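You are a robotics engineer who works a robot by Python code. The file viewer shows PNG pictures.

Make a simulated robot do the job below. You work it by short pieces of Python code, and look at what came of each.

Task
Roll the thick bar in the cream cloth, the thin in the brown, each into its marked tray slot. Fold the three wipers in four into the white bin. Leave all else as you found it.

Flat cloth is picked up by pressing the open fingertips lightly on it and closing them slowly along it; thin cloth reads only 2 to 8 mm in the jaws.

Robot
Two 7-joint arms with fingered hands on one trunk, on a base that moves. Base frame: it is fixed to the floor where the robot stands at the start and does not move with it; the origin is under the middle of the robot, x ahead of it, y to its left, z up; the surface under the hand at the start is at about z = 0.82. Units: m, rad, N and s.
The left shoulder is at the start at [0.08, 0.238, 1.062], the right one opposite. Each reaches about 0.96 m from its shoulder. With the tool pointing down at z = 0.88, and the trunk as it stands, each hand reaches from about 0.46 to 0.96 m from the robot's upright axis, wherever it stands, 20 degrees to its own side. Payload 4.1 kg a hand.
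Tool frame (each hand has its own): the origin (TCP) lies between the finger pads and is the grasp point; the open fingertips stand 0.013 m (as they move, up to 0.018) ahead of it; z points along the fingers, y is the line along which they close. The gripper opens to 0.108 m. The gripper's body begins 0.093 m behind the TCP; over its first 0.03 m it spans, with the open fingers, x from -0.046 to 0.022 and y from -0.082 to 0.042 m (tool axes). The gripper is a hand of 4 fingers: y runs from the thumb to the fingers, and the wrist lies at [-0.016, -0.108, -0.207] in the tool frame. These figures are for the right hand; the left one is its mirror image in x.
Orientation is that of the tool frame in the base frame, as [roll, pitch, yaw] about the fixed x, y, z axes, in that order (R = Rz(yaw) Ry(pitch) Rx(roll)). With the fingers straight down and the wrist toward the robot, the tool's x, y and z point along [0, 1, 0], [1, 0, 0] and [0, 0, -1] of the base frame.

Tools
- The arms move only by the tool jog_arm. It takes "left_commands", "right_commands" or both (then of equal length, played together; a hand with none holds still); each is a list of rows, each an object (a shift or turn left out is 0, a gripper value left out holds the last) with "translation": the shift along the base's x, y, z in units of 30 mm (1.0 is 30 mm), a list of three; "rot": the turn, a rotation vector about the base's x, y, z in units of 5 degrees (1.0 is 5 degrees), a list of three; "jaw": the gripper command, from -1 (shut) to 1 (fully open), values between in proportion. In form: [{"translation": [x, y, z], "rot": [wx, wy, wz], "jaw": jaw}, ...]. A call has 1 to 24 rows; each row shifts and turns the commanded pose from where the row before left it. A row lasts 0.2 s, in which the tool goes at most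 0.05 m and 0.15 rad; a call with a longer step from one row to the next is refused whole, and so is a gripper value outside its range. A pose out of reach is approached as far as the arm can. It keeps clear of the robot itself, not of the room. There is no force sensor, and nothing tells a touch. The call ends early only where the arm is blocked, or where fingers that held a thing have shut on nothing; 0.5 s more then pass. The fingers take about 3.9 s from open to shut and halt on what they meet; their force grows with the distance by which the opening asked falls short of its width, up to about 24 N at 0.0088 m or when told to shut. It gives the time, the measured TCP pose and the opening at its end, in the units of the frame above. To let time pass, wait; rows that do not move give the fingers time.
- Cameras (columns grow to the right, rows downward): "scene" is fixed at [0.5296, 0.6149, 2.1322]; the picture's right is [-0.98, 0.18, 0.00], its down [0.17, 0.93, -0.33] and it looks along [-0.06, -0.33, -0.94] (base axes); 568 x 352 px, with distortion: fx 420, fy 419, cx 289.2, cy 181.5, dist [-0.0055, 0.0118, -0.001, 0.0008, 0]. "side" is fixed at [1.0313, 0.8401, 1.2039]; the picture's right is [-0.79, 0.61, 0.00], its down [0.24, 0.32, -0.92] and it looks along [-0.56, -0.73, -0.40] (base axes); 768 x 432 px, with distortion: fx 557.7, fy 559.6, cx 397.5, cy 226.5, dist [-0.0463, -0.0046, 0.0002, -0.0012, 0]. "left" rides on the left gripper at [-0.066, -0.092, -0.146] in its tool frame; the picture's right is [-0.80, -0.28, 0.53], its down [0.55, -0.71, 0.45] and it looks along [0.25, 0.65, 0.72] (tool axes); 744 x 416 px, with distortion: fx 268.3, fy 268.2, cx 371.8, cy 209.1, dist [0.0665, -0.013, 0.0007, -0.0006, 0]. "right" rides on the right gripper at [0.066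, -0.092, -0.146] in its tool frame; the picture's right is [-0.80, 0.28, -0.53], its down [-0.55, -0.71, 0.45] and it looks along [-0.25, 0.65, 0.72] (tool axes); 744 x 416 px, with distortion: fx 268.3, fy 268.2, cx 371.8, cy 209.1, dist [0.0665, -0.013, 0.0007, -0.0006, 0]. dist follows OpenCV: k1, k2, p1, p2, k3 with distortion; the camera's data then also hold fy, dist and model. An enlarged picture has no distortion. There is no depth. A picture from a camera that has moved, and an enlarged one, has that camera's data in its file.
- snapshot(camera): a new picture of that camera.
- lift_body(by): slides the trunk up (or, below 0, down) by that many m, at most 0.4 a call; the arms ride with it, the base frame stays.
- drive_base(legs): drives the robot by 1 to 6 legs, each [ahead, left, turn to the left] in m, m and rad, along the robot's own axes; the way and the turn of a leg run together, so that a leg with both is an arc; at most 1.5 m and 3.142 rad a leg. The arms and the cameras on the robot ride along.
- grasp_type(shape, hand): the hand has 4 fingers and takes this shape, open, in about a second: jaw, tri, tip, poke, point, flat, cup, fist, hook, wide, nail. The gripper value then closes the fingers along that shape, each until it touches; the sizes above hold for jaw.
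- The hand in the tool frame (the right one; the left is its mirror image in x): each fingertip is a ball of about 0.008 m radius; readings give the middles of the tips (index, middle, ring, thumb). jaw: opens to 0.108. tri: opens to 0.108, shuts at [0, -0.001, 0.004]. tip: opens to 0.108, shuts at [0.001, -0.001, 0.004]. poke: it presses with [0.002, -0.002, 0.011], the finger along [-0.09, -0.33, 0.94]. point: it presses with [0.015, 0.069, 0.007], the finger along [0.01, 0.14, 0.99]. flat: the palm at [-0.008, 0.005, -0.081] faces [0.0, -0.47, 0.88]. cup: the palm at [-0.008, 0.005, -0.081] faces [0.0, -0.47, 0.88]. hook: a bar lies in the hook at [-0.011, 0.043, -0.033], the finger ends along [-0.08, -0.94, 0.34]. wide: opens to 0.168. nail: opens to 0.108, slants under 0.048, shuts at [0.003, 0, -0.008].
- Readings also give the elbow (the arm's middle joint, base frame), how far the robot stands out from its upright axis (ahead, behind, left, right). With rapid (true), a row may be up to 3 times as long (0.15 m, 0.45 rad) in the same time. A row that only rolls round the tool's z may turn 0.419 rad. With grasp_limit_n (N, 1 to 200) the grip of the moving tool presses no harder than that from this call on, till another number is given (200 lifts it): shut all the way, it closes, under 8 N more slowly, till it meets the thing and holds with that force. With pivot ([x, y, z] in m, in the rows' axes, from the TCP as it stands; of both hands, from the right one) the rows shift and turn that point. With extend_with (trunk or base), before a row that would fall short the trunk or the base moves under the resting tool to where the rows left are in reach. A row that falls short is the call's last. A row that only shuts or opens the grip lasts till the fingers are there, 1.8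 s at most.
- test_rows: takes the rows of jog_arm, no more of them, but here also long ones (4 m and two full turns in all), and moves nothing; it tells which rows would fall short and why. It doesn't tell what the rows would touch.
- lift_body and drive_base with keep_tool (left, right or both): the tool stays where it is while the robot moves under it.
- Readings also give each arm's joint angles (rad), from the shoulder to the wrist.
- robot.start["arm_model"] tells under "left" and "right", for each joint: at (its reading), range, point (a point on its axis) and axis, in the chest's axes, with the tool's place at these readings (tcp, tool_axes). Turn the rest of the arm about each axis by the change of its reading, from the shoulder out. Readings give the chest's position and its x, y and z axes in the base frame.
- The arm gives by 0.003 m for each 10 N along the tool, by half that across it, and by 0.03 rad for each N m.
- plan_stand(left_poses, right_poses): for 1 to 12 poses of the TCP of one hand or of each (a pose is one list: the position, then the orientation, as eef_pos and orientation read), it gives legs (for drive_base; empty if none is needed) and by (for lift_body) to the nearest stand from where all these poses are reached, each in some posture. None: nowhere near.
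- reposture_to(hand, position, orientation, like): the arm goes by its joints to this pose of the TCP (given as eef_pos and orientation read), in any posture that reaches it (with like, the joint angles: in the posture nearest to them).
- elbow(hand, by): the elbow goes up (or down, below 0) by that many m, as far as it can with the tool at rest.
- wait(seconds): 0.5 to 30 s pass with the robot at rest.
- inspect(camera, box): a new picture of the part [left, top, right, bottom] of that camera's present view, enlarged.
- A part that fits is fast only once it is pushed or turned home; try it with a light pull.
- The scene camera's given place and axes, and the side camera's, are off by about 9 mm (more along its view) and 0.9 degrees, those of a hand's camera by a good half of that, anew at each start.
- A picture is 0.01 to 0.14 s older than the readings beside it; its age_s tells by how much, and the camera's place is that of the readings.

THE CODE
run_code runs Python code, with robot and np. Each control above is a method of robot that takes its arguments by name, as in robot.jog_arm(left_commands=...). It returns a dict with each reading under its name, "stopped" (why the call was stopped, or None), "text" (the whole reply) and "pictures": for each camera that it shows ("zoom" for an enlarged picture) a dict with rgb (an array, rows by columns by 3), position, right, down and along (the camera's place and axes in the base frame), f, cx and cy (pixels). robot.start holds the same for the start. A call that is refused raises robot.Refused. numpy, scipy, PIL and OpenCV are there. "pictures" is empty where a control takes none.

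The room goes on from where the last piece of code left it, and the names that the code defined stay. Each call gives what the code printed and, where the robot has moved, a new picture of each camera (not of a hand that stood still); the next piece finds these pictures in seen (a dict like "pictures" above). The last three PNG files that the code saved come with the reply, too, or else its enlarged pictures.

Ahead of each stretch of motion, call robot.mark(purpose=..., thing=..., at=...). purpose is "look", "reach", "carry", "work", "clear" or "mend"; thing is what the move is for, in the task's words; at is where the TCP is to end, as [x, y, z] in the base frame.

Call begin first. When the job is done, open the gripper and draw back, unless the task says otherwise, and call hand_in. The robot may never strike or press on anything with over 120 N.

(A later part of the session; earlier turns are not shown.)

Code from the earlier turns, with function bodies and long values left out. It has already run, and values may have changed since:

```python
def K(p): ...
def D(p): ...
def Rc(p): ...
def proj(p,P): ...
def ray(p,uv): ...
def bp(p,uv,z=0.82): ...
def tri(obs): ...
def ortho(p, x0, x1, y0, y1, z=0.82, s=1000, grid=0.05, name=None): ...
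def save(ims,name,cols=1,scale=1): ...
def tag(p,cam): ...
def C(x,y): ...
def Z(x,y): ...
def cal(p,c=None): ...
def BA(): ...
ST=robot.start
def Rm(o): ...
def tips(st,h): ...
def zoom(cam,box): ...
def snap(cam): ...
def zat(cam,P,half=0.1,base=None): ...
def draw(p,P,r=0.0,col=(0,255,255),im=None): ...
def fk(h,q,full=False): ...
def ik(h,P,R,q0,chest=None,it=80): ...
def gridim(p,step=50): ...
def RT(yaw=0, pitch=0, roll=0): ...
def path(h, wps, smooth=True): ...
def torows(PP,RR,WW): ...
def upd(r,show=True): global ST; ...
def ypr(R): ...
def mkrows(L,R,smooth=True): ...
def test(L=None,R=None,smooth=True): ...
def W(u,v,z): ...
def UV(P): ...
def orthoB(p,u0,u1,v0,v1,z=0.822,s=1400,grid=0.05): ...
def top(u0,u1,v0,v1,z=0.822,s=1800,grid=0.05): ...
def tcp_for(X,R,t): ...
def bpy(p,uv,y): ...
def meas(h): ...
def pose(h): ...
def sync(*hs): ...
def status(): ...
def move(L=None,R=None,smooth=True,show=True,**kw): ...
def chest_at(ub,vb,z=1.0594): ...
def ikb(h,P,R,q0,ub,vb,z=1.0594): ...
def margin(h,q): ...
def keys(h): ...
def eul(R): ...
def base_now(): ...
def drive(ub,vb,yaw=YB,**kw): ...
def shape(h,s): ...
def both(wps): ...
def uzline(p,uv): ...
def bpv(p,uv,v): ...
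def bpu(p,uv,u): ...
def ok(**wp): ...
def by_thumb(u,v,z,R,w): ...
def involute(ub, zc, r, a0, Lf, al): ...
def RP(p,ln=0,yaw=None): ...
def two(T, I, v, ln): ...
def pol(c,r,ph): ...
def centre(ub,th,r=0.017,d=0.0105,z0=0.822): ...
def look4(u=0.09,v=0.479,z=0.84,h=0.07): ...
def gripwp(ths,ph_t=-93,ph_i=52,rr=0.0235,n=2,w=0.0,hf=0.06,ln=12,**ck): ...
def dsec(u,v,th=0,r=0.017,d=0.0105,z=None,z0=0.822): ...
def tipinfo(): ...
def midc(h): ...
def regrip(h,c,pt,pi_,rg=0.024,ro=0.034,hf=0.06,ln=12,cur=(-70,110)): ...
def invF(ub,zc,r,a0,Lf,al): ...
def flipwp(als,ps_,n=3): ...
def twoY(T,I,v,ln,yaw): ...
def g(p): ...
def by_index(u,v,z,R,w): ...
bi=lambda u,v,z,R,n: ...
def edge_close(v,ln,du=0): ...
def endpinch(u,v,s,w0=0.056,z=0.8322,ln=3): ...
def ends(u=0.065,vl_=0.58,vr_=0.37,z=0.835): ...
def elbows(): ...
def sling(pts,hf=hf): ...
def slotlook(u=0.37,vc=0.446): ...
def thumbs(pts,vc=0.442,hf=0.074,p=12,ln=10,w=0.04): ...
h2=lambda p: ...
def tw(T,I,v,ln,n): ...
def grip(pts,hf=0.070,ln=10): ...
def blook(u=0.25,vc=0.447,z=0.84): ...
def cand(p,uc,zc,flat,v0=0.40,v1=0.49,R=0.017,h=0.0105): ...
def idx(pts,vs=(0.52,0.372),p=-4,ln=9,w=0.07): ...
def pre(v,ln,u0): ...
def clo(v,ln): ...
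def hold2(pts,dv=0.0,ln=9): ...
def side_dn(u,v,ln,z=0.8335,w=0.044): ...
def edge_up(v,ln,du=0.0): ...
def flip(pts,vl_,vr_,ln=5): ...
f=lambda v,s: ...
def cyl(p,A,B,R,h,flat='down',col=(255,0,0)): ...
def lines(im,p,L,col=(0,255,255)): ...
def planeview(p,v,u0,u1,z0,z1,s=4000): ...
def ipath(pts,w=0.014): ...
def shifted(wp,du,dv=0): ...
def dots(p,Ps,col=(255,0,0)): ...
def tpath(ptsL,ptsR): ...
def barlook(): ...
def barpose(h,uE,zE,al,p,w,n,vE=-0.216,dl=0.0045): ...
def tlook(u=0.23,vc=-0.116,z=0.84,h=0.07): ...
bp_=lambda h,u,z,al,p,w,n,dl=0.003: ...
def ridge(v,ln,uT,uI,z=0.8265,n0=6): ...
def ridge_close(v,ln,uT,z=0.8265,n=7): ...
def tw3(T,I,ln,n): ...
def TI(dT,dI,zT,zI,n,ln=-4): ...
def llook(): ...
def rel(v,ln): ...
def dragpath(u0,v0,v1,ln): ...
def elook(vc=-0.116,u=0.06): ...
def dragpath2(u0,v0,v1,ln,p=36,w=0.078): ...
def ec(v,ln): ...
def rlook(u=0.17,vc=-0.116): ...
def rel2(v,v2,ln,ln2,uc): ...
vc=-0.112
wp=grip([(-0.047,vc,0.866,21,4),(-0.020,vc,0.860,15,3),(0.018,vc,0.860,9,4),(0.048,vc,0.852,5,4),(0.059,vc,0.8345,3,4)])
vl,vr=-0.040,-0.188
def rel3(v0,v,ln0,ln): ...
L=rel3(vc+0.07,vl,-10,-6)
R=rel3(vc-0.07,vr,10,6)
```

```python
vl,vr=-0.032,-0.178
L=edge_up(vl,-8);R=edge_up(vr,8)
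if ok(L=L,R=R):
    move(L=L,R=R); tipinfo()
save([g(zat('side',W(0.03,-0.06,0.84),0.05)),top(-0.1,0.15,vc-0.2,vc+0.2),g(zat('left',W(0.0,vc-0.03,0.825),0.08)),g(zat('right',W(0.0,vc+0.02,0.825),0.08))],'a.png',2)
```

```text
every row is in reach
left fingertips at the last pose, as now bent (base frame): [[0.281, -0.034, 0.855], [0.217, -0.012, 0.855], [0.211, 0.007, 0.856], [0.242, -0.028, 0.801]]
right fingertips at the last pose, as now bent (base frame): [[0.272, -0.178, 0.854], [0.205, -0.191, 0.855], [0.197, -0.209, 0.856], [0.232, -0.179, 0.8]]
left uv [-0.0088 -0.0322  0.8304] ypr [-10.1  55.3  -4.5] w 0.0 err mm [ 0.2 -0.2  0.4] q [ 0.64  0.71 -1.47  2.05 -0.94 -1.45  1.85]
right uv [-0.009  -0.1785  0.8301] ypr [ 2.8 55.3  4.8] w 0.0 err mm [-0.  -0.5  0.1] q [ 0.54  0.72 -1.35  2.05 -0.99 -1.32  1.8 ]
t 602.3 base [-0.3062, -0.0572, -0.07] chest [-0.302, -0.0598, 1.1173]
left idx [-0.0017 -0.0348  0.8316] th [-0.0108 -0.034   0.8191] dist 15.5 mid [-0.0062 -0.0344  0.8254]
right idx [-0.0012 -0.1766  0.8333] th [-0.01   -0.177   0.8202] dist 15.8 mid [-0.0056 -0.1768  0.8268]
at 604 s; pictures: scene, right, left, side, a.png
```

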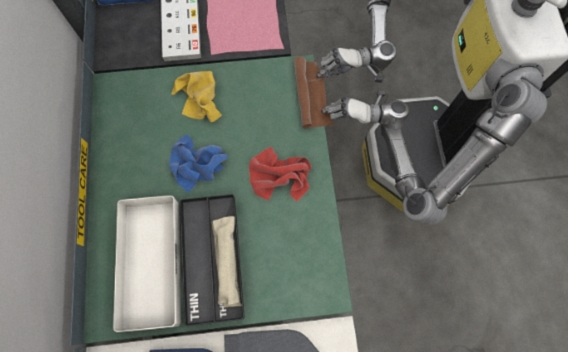

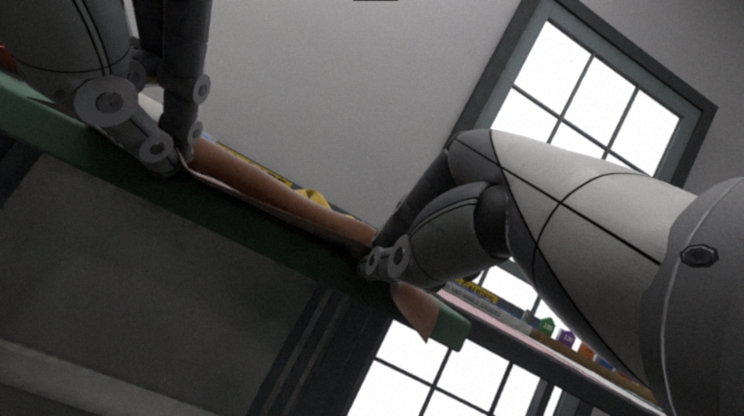

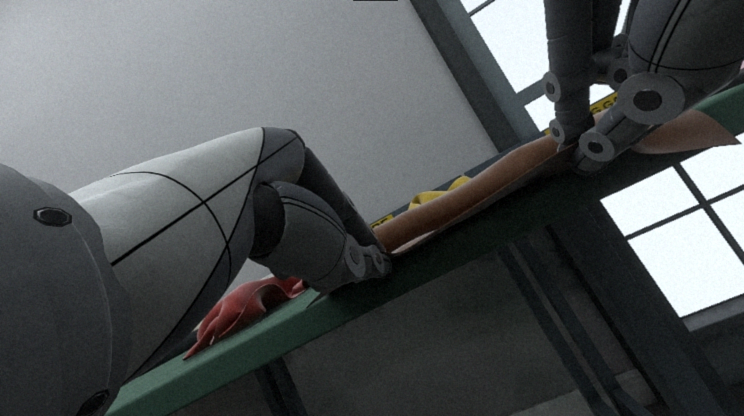

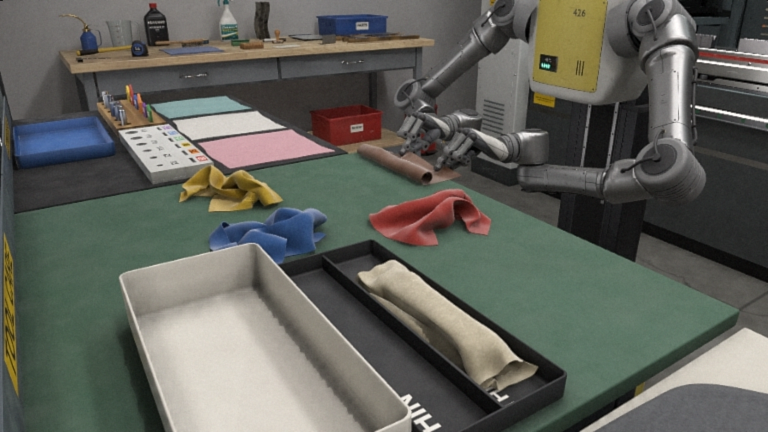

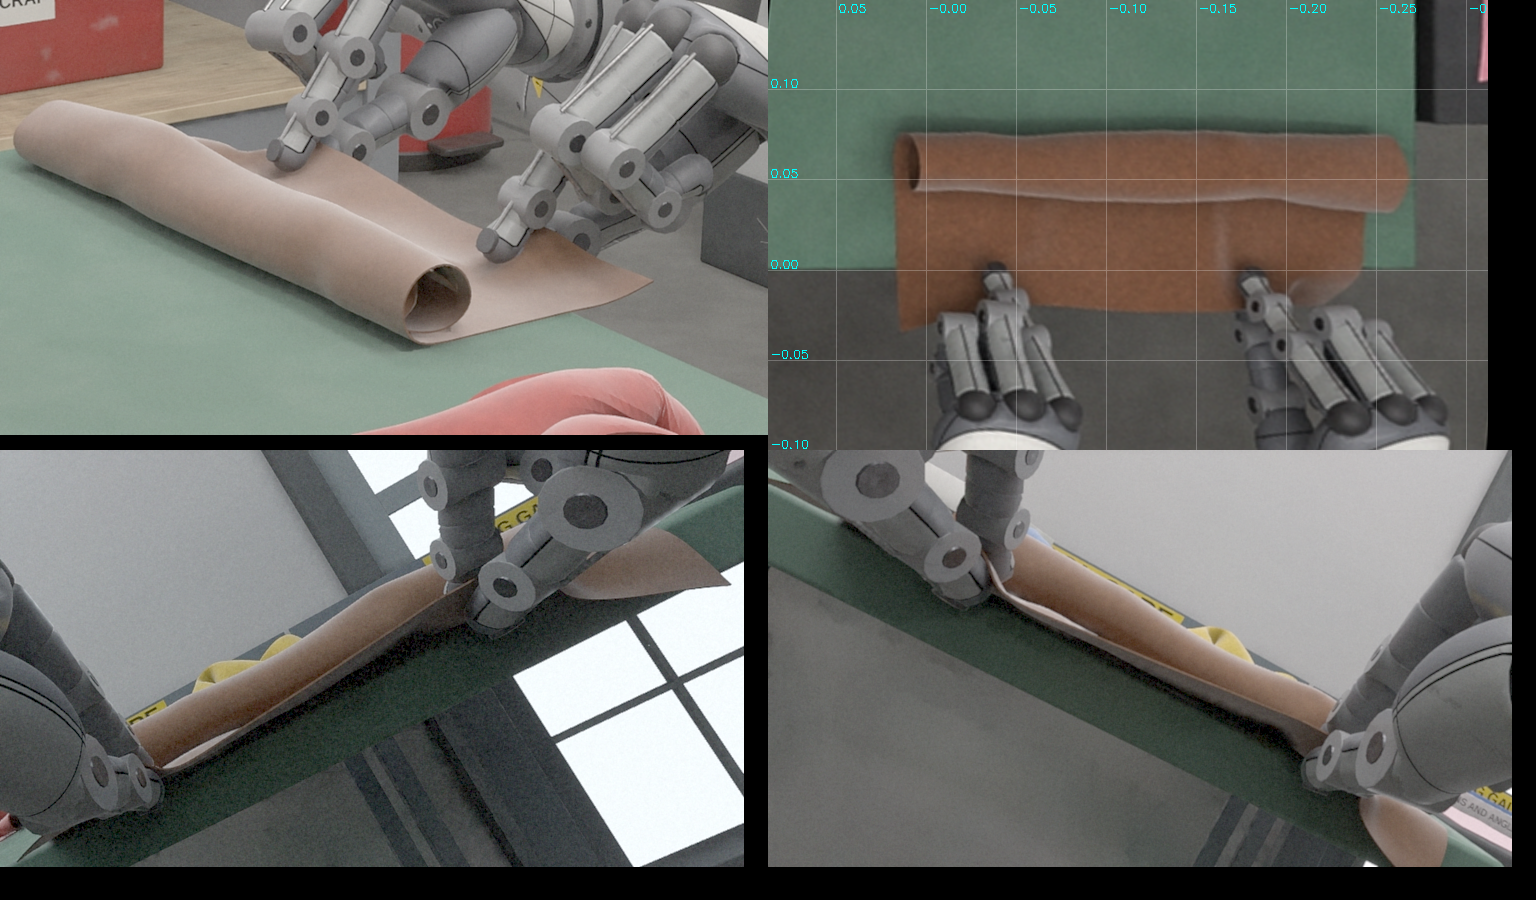

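```python
wp=flip([(-0.005,0.843,50,2),(0.008,0.860,38,3),(0.033,0.872,16,4),(0.060,0.870,-6,4)],vl,vr,8)
if ok(**wp):
    robot.mark(purpose='work',thing='brown cloth',at=list(W(0.06,-0.105,0.87)))
    move(**wp); tipinfo()
def rlook2(u=0.065): save([g(zat('side',W(u,-0.06,0.845),0.05)),top(u-0.12,u+0.12,vc-0.2,vc+0.2),g(zat('left',W(u,vc-0.03,0.845),0.08)),g(zat('right',W(u,vc+0.02,0.845),0.08))],'a.png',2)
rlook2()
```

```text
every row is in reach
left fingertips at the last pose, as now bent (base frame): [[0.33, -0.039, 0.866], [0.332, -0.019, 0.931], [0.332, 0.0, 0.937], [0.32, -0.037, 0.867]]
right fingertips at the last pose, as now bent (base frame): [[0.32, -0.179, 0.866], [0.321, -0.201, 0.931], [0.318, -0.219, 0.937], [0.309, -0.18, 0.867]]
left uv [ 0.0593 -0.0325  0.8707] ypr [-3.2 -5.9 -8.1] w 0.0 err mm [-0.7 -0.5  0.7] q [ 1.03  0.74 -1.03  2.06  0.77 -1.52  1.45]
right uv [ 0.0589 -0.178   0.8705] ypr [-4.5 -5.9  8. ] w 0.0 err mm [-1.1  0.1  0.5] q [ 0.96  0.7  -0.93  2.06  0.74 -1.58  1.36]
t 607.3 base [-0.3063, -0.0572, -0.07] chest [-0.3009, -0.0598, 1.1178]
left idx [ 0.0638 -0.0352  0.8651] th [ 0.0528 -0.0342  0.8679] dist 11.4 mid [ 0.0583 -0.0347  0.8665]
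right idx [ 0.0623 -0.1747  0.8671] th [ 0.0517 -0.1769  0.8674] dist 10.8 mid [ 0.057  -0.1758  0.8672]
at 608 s; pictures: scene, right, left, side, a.png
```

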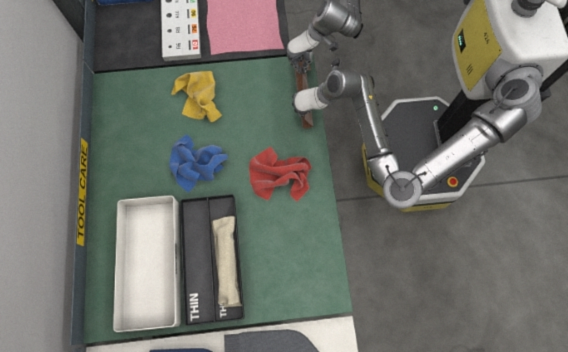

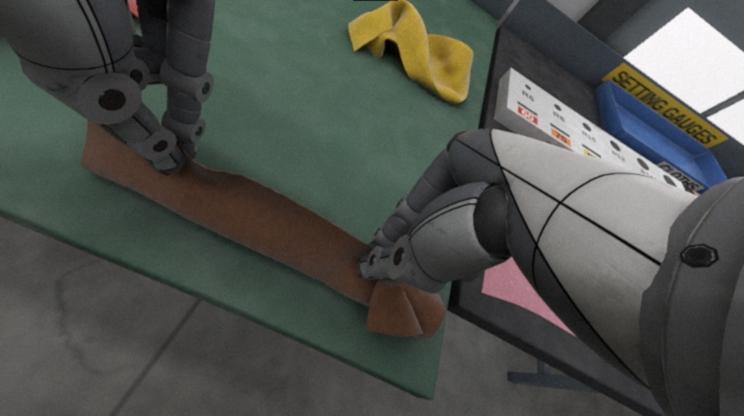

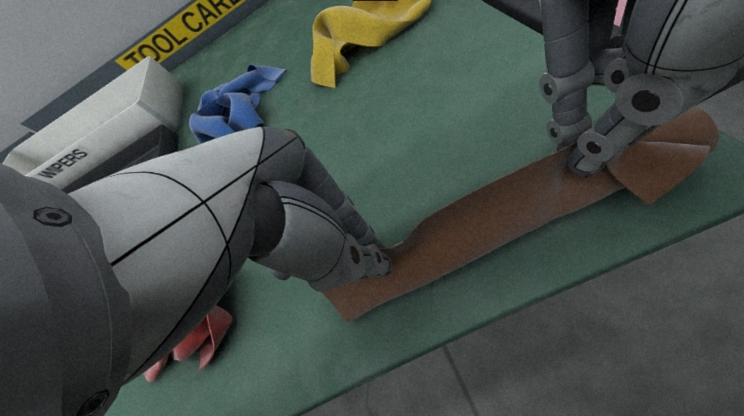

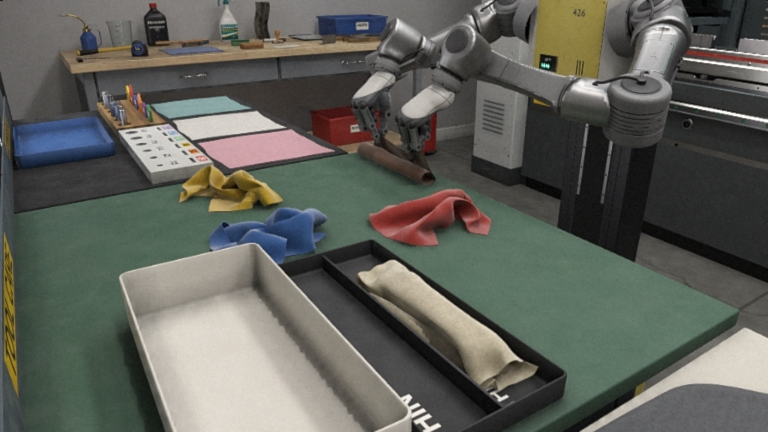

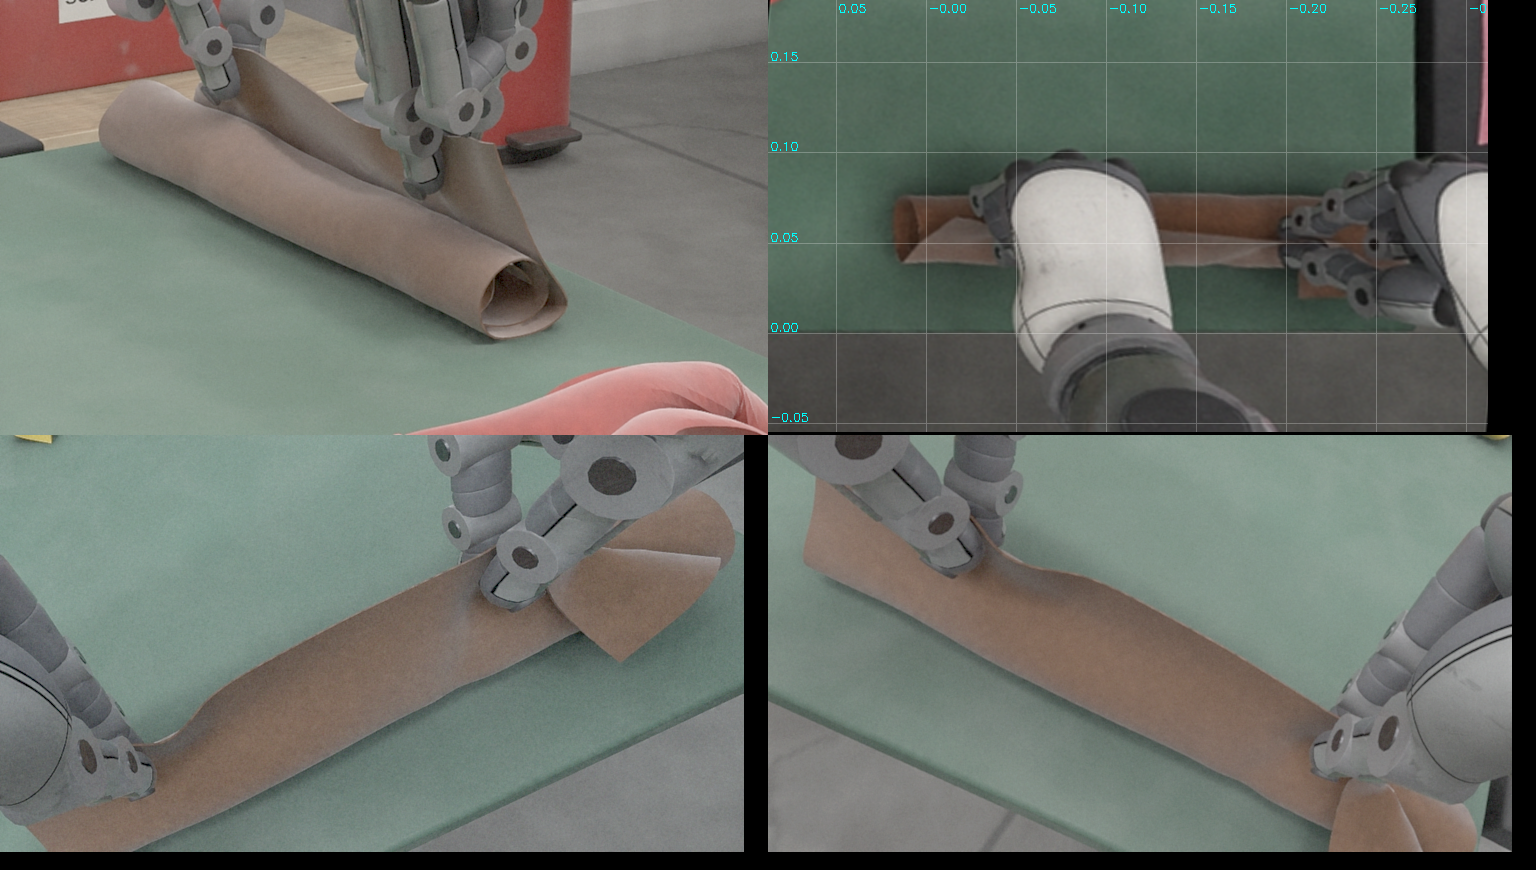

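```python
wp=flip([(0.074,0.868,-12,3),(0.084,0.862,-18,3)],vl,vr,8)
if ok(**wp):
    move(**wp); tipinfo()
rlook2(0.07)
```

```text
every row is in reach
left fingertips at the last pose, as now bent (base frame): [[0.354, -0.041, 0.856], [0.368, -0.021, 0.921], [0.37, -0.002, 0.927], [0.344, -0.039, 0.86]]
right fingertips at the last pose, as now bent (base frame): [[0.344, -0.181, 0.857], [0.357, -0.203, 0.921], [0.356, -0.221, 0.926], [0.334, -0.181, 0.86]]
left uv [ 0.0837 -0.0321  0.8625] ypr [ -1.6 -18.   -7.8] w 0.0 err mm [-0.3 -0.1  0.5] q [ 1.1   0.69 -0.98  1.84  1.02 -1.53  1.31]
right uv [ 0.0835 -0.1782  0.8626] ypr [ -6.3 -18.1   7.7] w 0.0 err mm [-0.5 -0.2  0.6] q [ 1.04  0.65 -0.89  1.83  0.98 -1.6   1.25]
t 609.2 base [-0.3063, -0.0572, -0.07] chest [-0.3, -0.0599, 1.1178]
left idx [ 0.0869 -0.0347  0.8561] th [ 0.0768 -0.0338  0.8611] dist 11.3 mid [ 0.0819 -0.0342  0.8586]
right idx [ 0.0861 -0.175   0.8585] th [ 0.0758 -0.1772  0.8611] dist 10.8 mid [ 0.0809 -0.1761  0.8598]
at 609 s; pictures: scene, right, left, side, a.png
```

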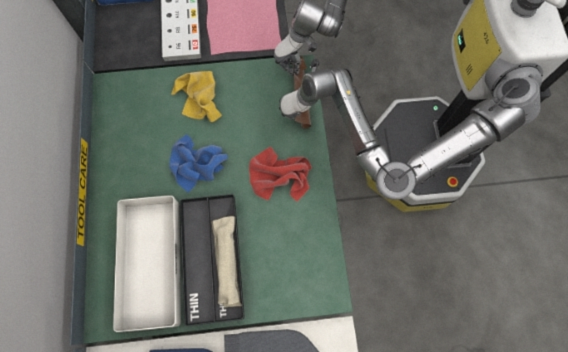

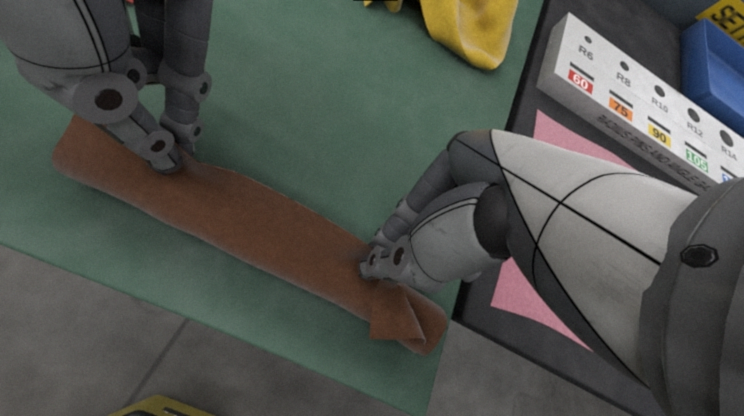

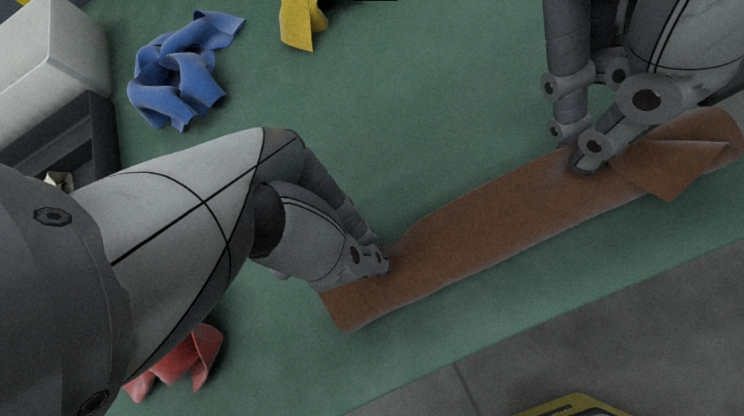

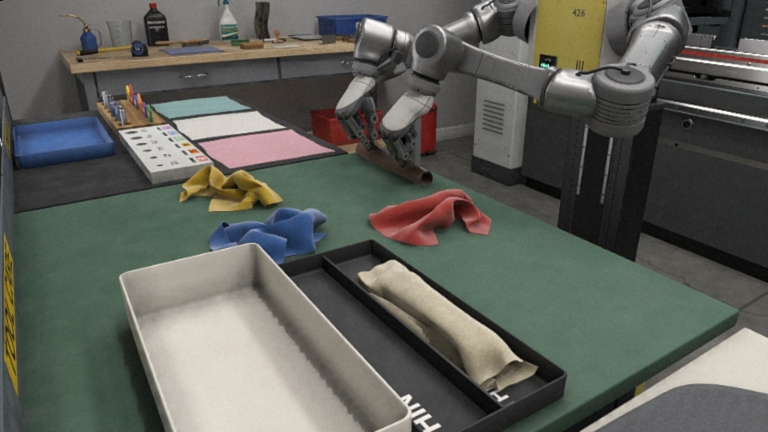

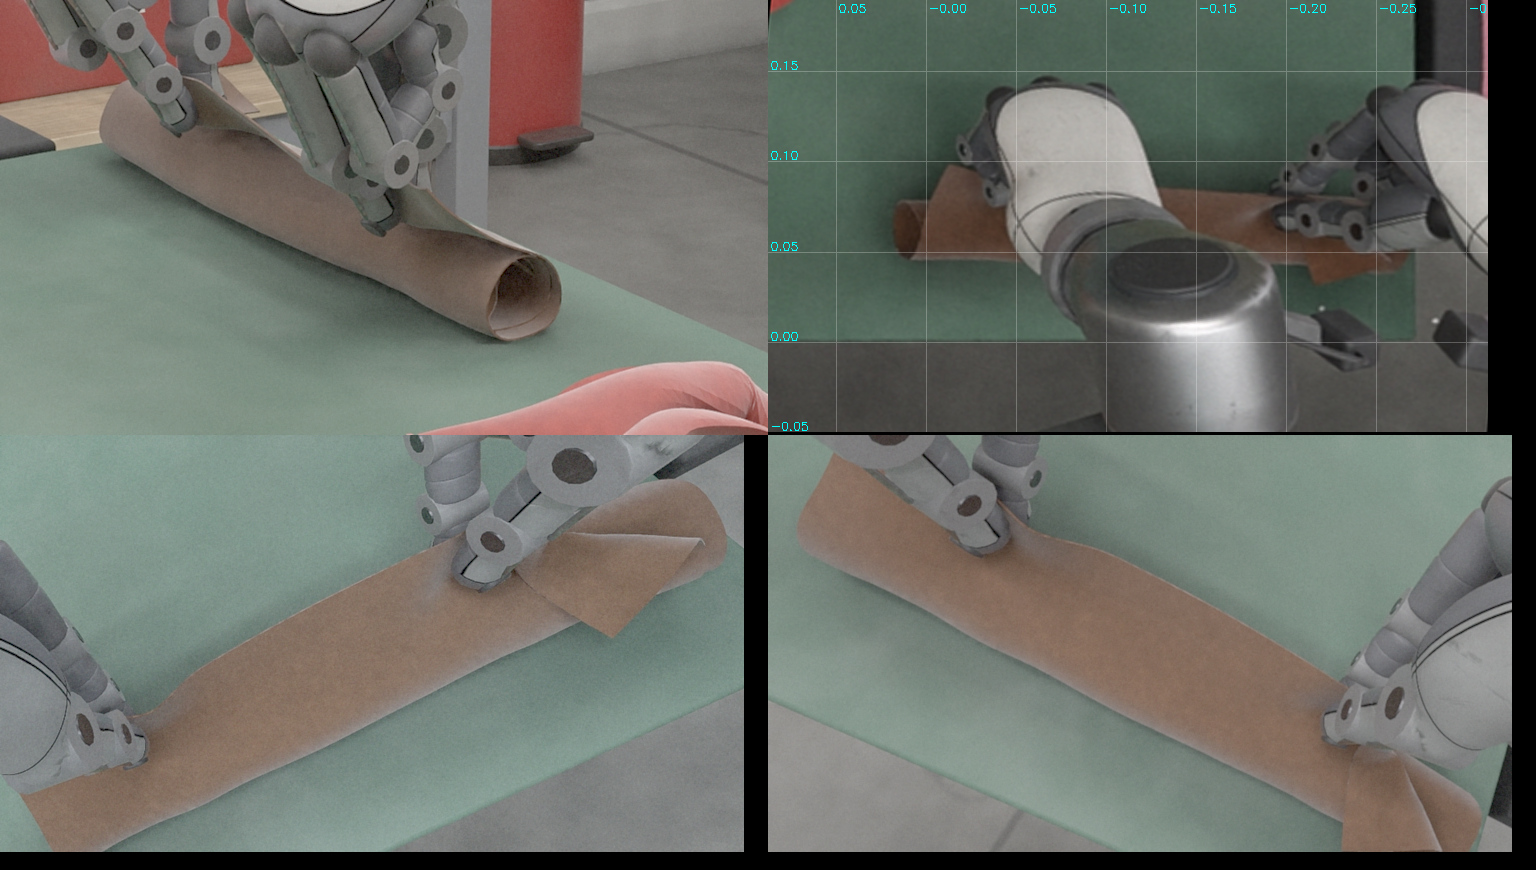

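```python
def th(u,v,z,p,ln,w,n): R=RP(p,ln); return (by_thumb(u,v,z,R,w),R,w,n)
L=[th(0.077,vl,0.8625,-12,-8,0.018,4),th(0.080,vl,0.862,-8,-8,0.024,3),th(0.090,vl,0.853,-6,-8,0.03,3),th(0.097,vl,0.846,-4,-8,0.036,2),th(0.100,vl-0.004,0.874,0,-9,0.044,3),(W(0.066,-0.044,0.874),RP(0,-10),0.046,4)]
R=[th(0.075,vr,0.8635,-12,8,0.018,4),th(0.070,-0.203,0.8645,-8,8,0.024,3),th(0.086,-0.228,0.858,-6,8,0.03,3),th(0.097,-0.232,0.848,-4,8,0.036,2),th(0.100,-0.222,0.876,0,9,0.044,3),(W(0.066,-0.184,0.874),RP(0,10),0.046,4)]
if ok(L=L,R=R):
    robot.mark(purpose='work',thing='brown cloth',at=list(W(0.12,-0.13,0.85)))
    move(L=L,R=R); tipinfo()
rlook2(0.07)
```

```text
every row is in reach
left fingertips at the last pose, as now bent (base frame): [[0.337, -0.052, 0.87], [0.331, -0.029, 0.935], [0.331, -0.009, 0.94], [0.326, -0.05, 0.871]]
right fingertips at the last pose, as now bent (base frame): [[0.327, -0.186, 0.87], [0.32, -0.209, 0.934], [0.317, -0.227, 0.939], [0.316, -0.186, 0.87]]
left uv [ 0.0655 -0.044   0.8748] ypr [ -3.9   0.2 -10.1] w 0.042 err mm [-0.5  0.   0.8] q [ 1.01  0.74 -1.05  2.09  0.63 -1.48  1.49]
right uv [ 0.0655 -0.1843  0.8745] ypr [-3.8  0.1  9.6] w 0.0458 err mm [-0.6 -0.3  0.5] q [ 0.92  0.73 -0.92  2.1   0.62 -1.52  1.37]
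t 613.5 base [-0.3062, -0.0572, -0.07] chest [-0.301, -0.0598, 1.117]
left idx [ 0.0956 -0.0447  0.8694] th [ 0.0347 -0.0421  0.8711] dist 61.0 mid [ 0.0652 -0.0434  0.8702]
right idx [ 0.0955 -0.184   0.8708] th [ 0.0341 -0.1865  0.8701] dist 61.5 mid [ 0.0648 -0.1852  0.8704]
at 614 s; pictures: scene, right, left, side, a.png
```

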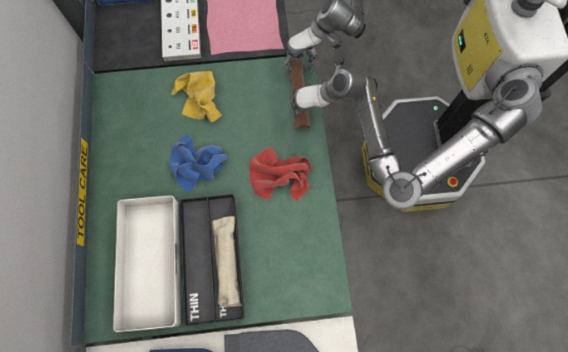

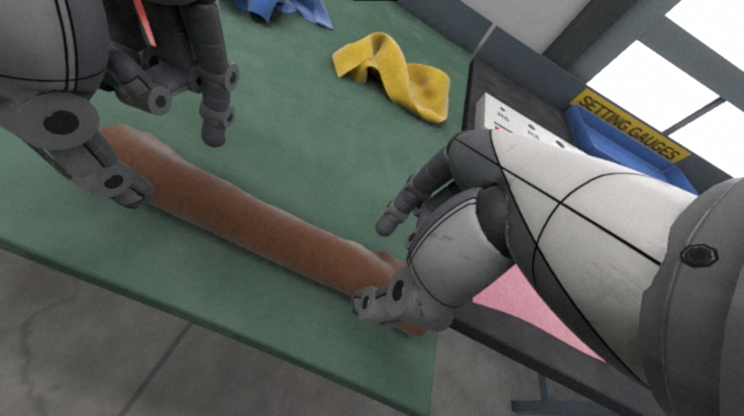

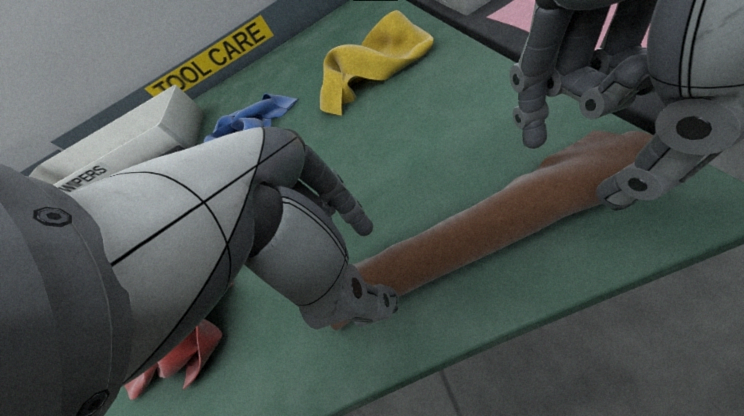

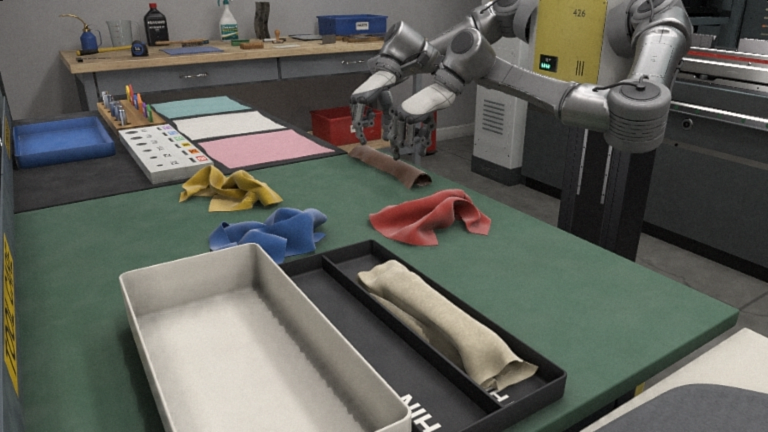

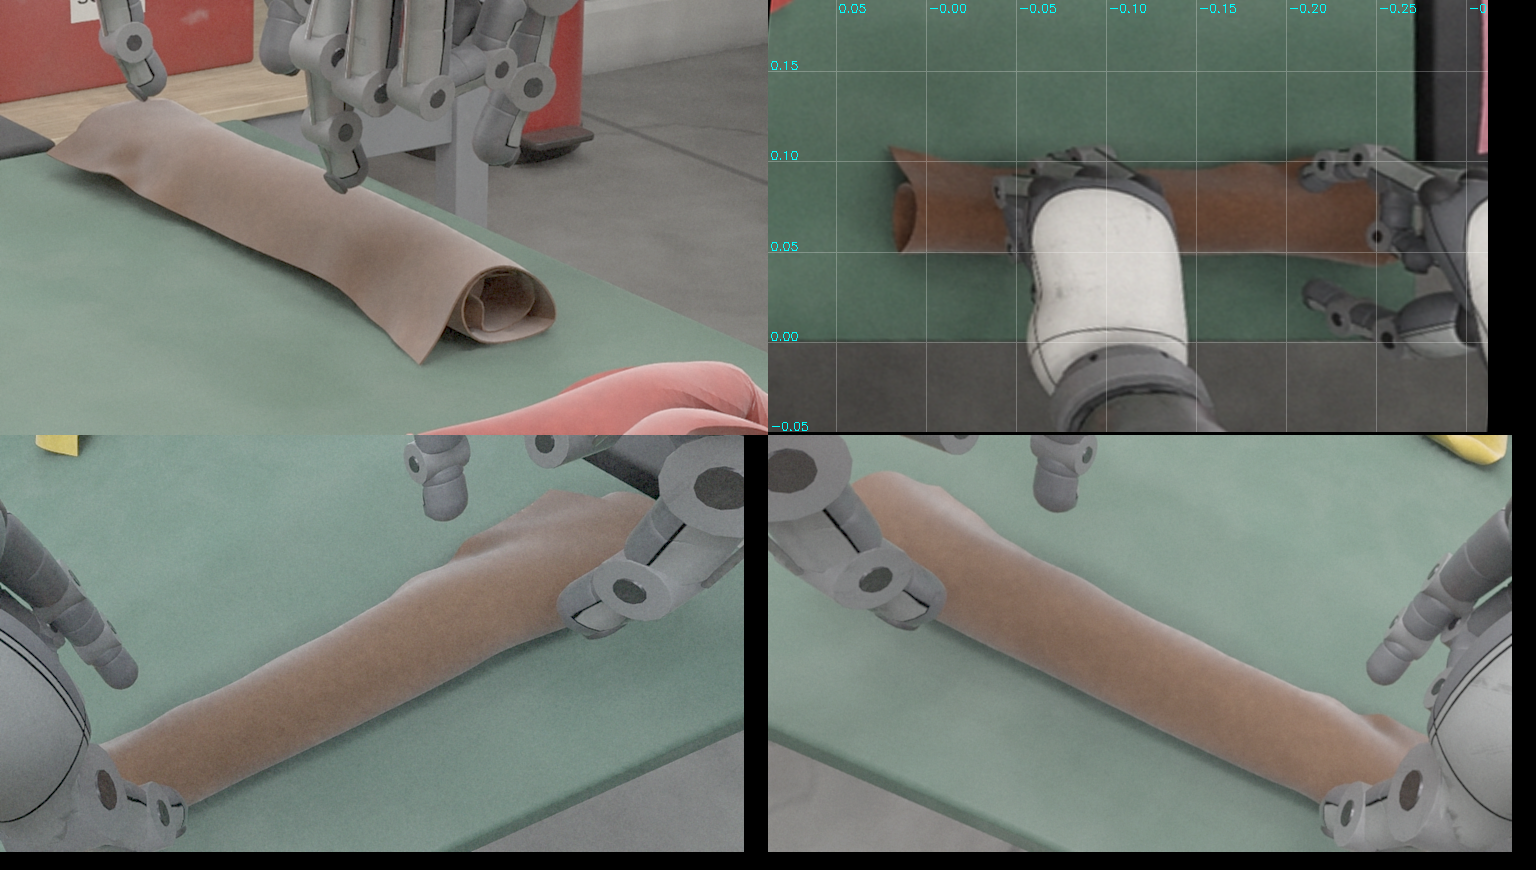

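```python
ps=zat('side',W(0.07,0.0,0.835),0.02)
a=planeview(ps,0.012,0.03,0.12,0.815,0.865,8000)
A=(0.0705,-0.212,0.8375);B=(0.0705,-0.012,0.8375)
save([a,cyl(zat('side',W(0.07,-0.08,0.84),0.035),A,B,0.0175,0.03),cyl(zat('left',W(0.07,-0.13,0.835),0.06),A,B,0.0175,0.03),cyl(zat('right',W(0.07,-0.1,0.835),0.06),A,B,0.0175,0.03)],'a.png',2)
```

```text
at 614 s; pictures: a.png
```

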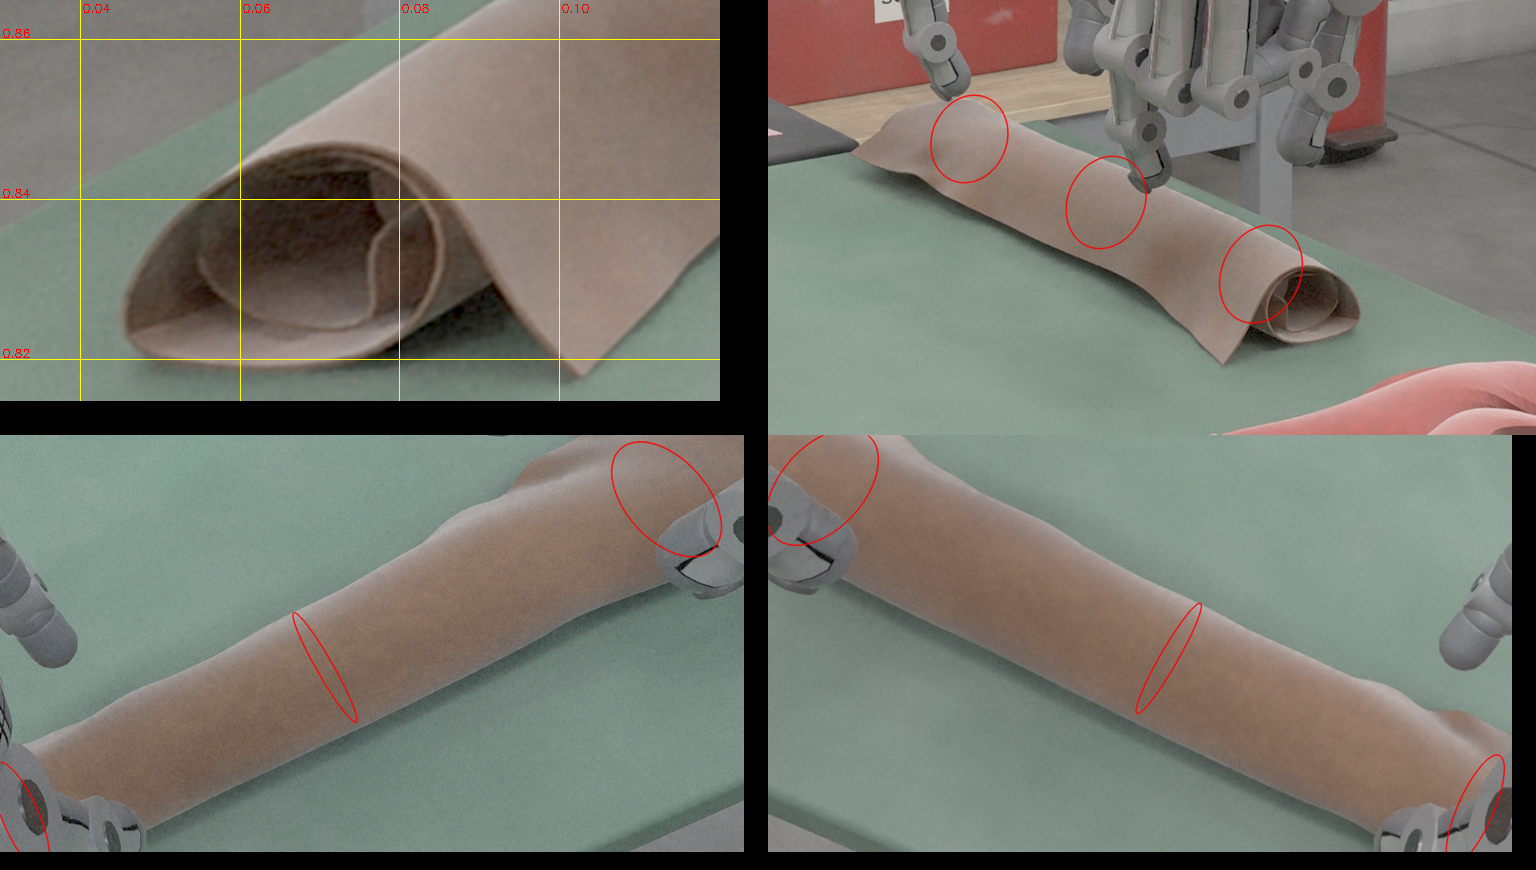

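```python
uc=0.069
L=[(W(uc,-0.044,0.858),RP(0,-10),0.053,2),(W(uc,-0.044,0.8322),RP(0,-10),0.053,4),(None,None,0.024,6),(None,None,0.0,1),(None,None,0.0,2)]
R=[(W(uc,-0.184,0.858),RP(0,10),0.053,2),(W(uc,-0.184,0.8322),RP(0,10),0.053,4),(None,None,0.024,6),(None,None,0.0,1),(None,None,0.0,2)]
if ok(L=L,R=R):
    robot.mark(purpose='reach',thing='thin bar roll',at=list(W(uc,-0.114,0.832)))
    move(L=L,R=R); tipinfo()
    if min(ST['left_gripper_width'],ST['right_gripper_width'])>0.015:
        robot.mark(purpose='carry',thing='thin bar roll',at=list(W(0.44,0.435,0.838)))
        move(**grip([(uc+0.003,-0.114,0.852,0,5)])); tipinfo()
rlook2(0.07)
```

```text
every row is in reach
left fingertips at the last pose, as now bent (base frame): [[0.365, -0.052, 0.828], [0.332, -0.031, 0.881], [0.33, -0.011, 0.887], [0.305, -0.044, 0.829]]
right fingertips at the last pose, as now bent (base frame): [[0.356, -0.19, 0.828], [0.321, -0.207, 0.881], [0.316, -0.225, 0.886], [0.295, -0.189, 0.829]]
left uv [ 0.0684 -0.0444  0.8328] ypr [ -3.9  -0.1 -10.1] w 0.0244 err mm [-0.6 -0.4  0.6] q [ 0.95  0.71 -1.08  2.04  0.56 -1.43  1.48]
right uv [ 0.0688 -0.1832  0.8323] ypr [-3.9  0.2 10.1] w 0.0242 err mm [-0.2  0.8  0.1] q [ 0.85  0.7  -0.96  2.05  0.54 -1.45  1.36]
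t 618.5 base [-0.3062, -0.0572, -0.07] chest [-0.3007, -0.0597, 1.1169]
left idx [ 0.0871 -0.0456  0.8284] th [ 0.0489 -0.0436  0.8295] dist 38.3 mid [ 0.068  -0.0446  0.829 ]
right idx [ 0.0889 -0.1806  0.8294] th [ 0.0538 -0.1833  0.831 ] dist 35.2 mid [ 0.0714 -0.182   0.8302]
left uv [ 0.0718 -0.0439  0.8517] ypr [ -3.9  -0.1 -10. ] w 0.0196 err mm [-0.2  0.1 -0.3] q [ 0.98  0.72 -1.06  2.05  0.6  -1.45  1.47]
right uv [ 0.0715 -0.1836  0.8513] ypr [-3.9  0.1 10.1] w 0.0194 err mm [-0.4  0.4 -0.7] q [ 0.88  0.71 -0.94  2.06  0.57 -1.48  1.35]
t 620.4 base [-0.3062, -0.0572, -0.07] chest [-0.2999, -0.06, 1.1169]
left idx [ 0.0905 -0.0458  0.8479] th [ 0.0547 -0.0444  0.8483] dist 35.8 mid [ 0.0726 -0.0451  0.8481]
right idx [ 0.0882 -0.1821  0.8492] th [ 0.0565 -0.1837  0.85  ] dist 31.8 mid [ 0.0724 -0.1829  0.8496]
at 622 s; pictures: scene, right, left, side, a.png
```

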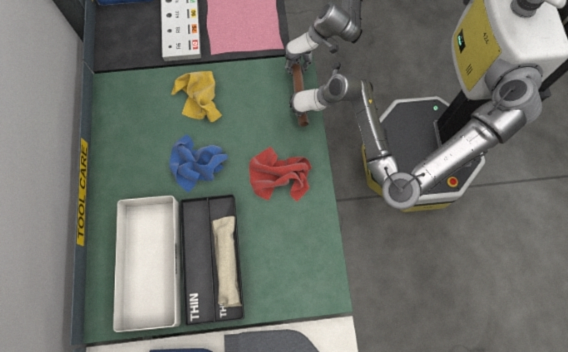

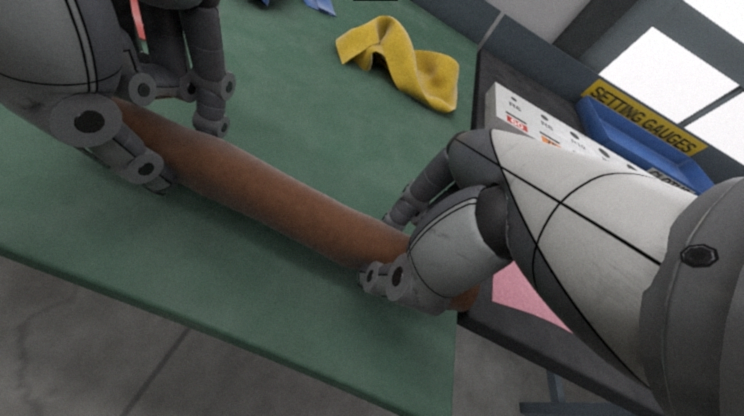

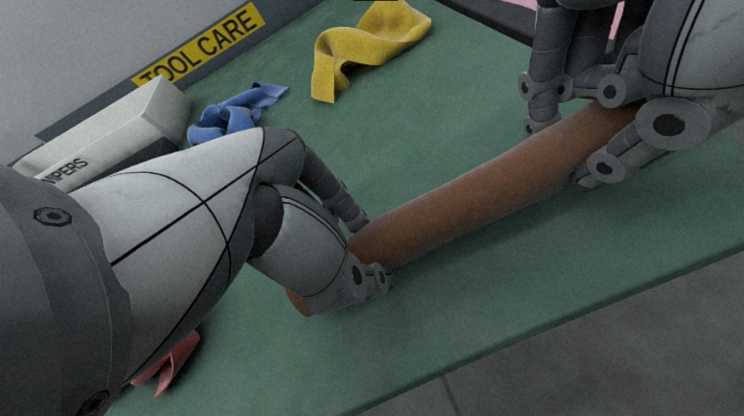

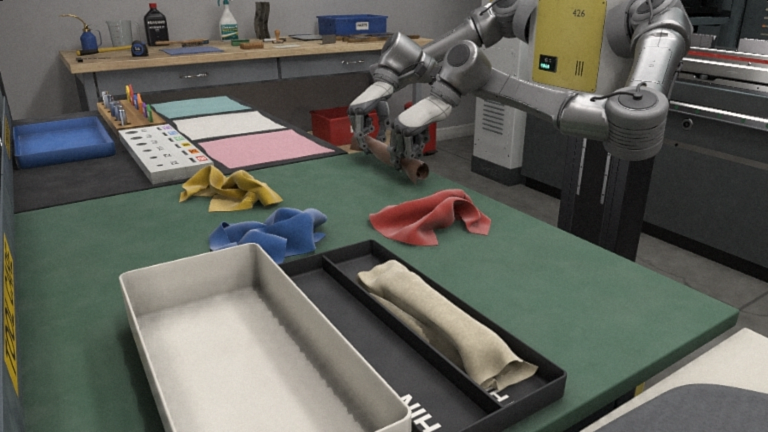

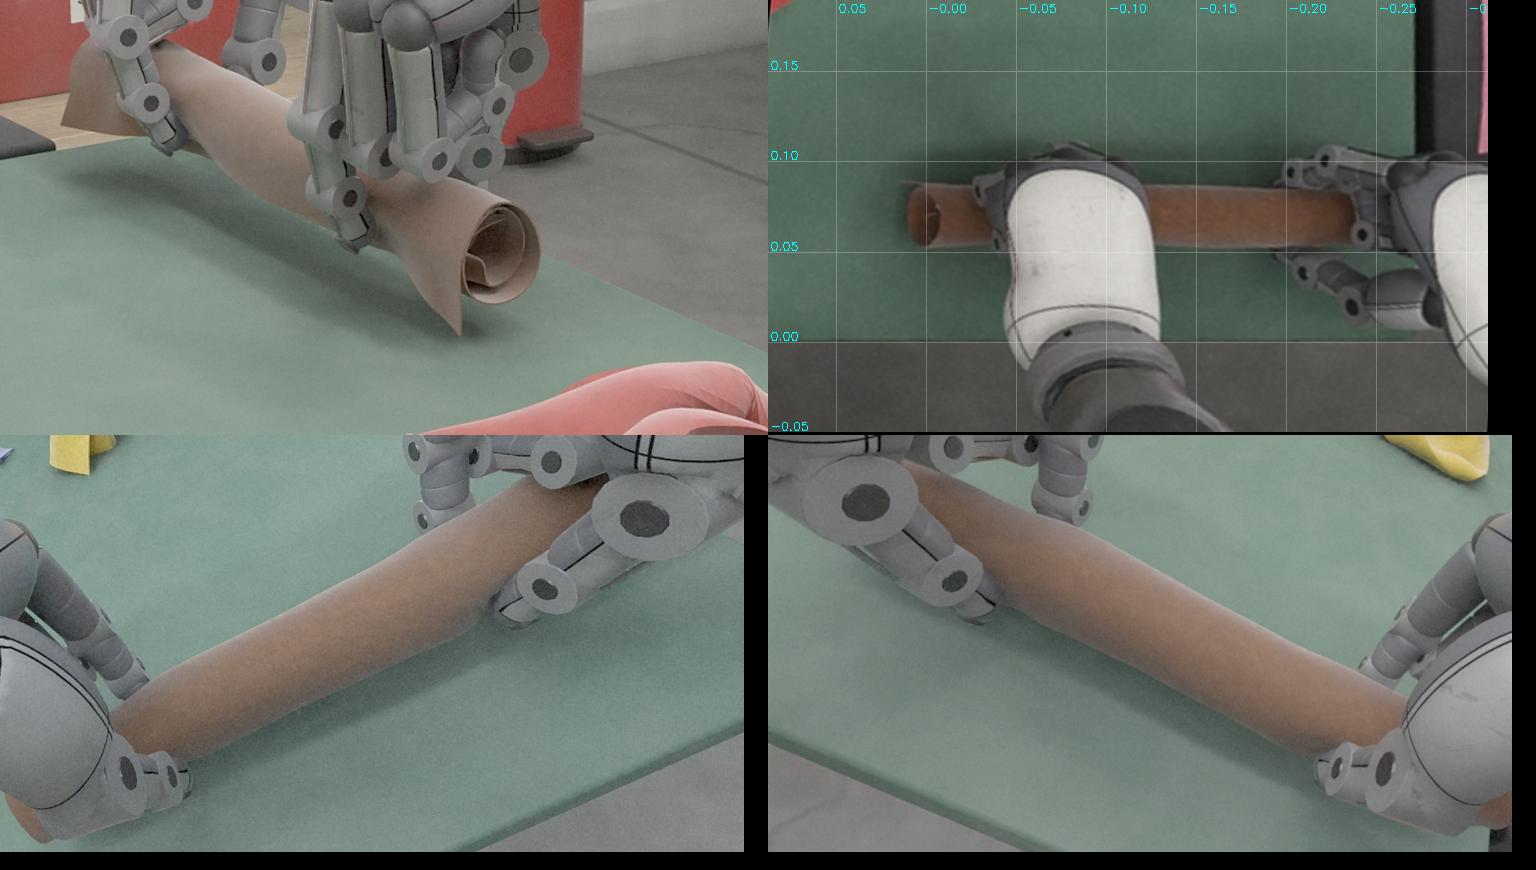

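```python
wp=grip([(0.10,-0.11,0.905,0,4),(0.245,-0.095,0.952,0,7)])
if ok(**wp):
    move(**wp); tipinfo()
    if min(ST['left_gripper_width'],ST['right_gripper_width'])>0.012:
        drive(-0.418,0.452); status(); tipinfo(); elbows()
save([g(zat('side',W(0.42,0.45,0.88),0.12)),top(0.28,0.55,0.2,0.66),g(zat('left',W(0.43,0.43,0.85),0.12)),g(zat('right',W(0.43,0.43,0.85),0.12))],'a.png',2)
```

```text
every row is in reach
left fingertips at the last pose, as now bent (base frame): [[0.53, -0.044, 0.949], [0.511, -0.021, 1.014], [0.51, -0.002, 1.018], [0.495, -0.041, 0.95]]
right fingertips at the last pose, as now bent (base frame): [[0.518, -0.18, 0.949], [0.499, -0.2, 1.013], [0.497, -0.219, 1.017], [0.489, -0.18, 0.95]]
left uv [ 0.2446 -0.0245  0.9527] ypr [ -3.9   0.  -10.1] w 0.0189 err mm [-0.4  0.5  0.7] q [ 1.28  0.62 -0.97  1.44  0.89 -1.28  1.09]
right uv [ 0.2449 -0.1646  0.9527] ypr [-3.8 -0.1 10.1] w 0.0187 err mm [-0.   0.4  0.7] q [ 1.25  0.55 -0.9   1.4   0.84 -1.32  1.05]
t 625.1 base [-0.3063, -0.0572, -0.07] chest [-0.2989, -0.0598, 1.1176]
left idx [ 0.2631 -0.0261  0.9495] th [ 0.2287 -0.0251  0.95  ] dist 34.4 mid [ 0.2459 -0.0256  0.9498]
right idx [ 0.2604 -0.1635  0.9505] th [ 0.2318 -0.1651  0.9507] dist 28.6 mid [ 0.2461 -0.1643  0.9506]
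base uv [-0.4151  0.4438  0.    ] -4.5263665815335035
left uv [0.4022 0.509  0.9523] ypr [ -4.3   0.1 -10.1] w 0.0191 err mm [0. 0. 0.] q [ 1.28  0.62 -0.97  1.44  0.89 -1.28  1.09]
right uv [0.4007 0.3689 0.9517] ypr [-4.3 -0.1 10.1] w 0.0185 err mm [0. 0. 0.] q [ 1.25  0.55 -0.9   1.4   0.83 -1.32  1.05]
t 645.2 base [-0.1145, 0.4705, -0.079] chest [-0.1066, 0.4681, 1.1176]
left idx [0.4207 0.5073 0.9492] th [0.3877 0.5081 0.9489] dist 33.0 mid [0.4042 0.5077 0.949 ]
right idx [0.4162 0.3698 0.9495] th [0.3889 0.3696 0.9512] dist 27.4 mid [0.4026 0.3697 0.9504]
left elbow [0.0425 0.7876 1.074 ]
right elbow [0.0361 0.1046 1.057 ]
at 645 s; pictures: scene, right, left, side, a.png
```

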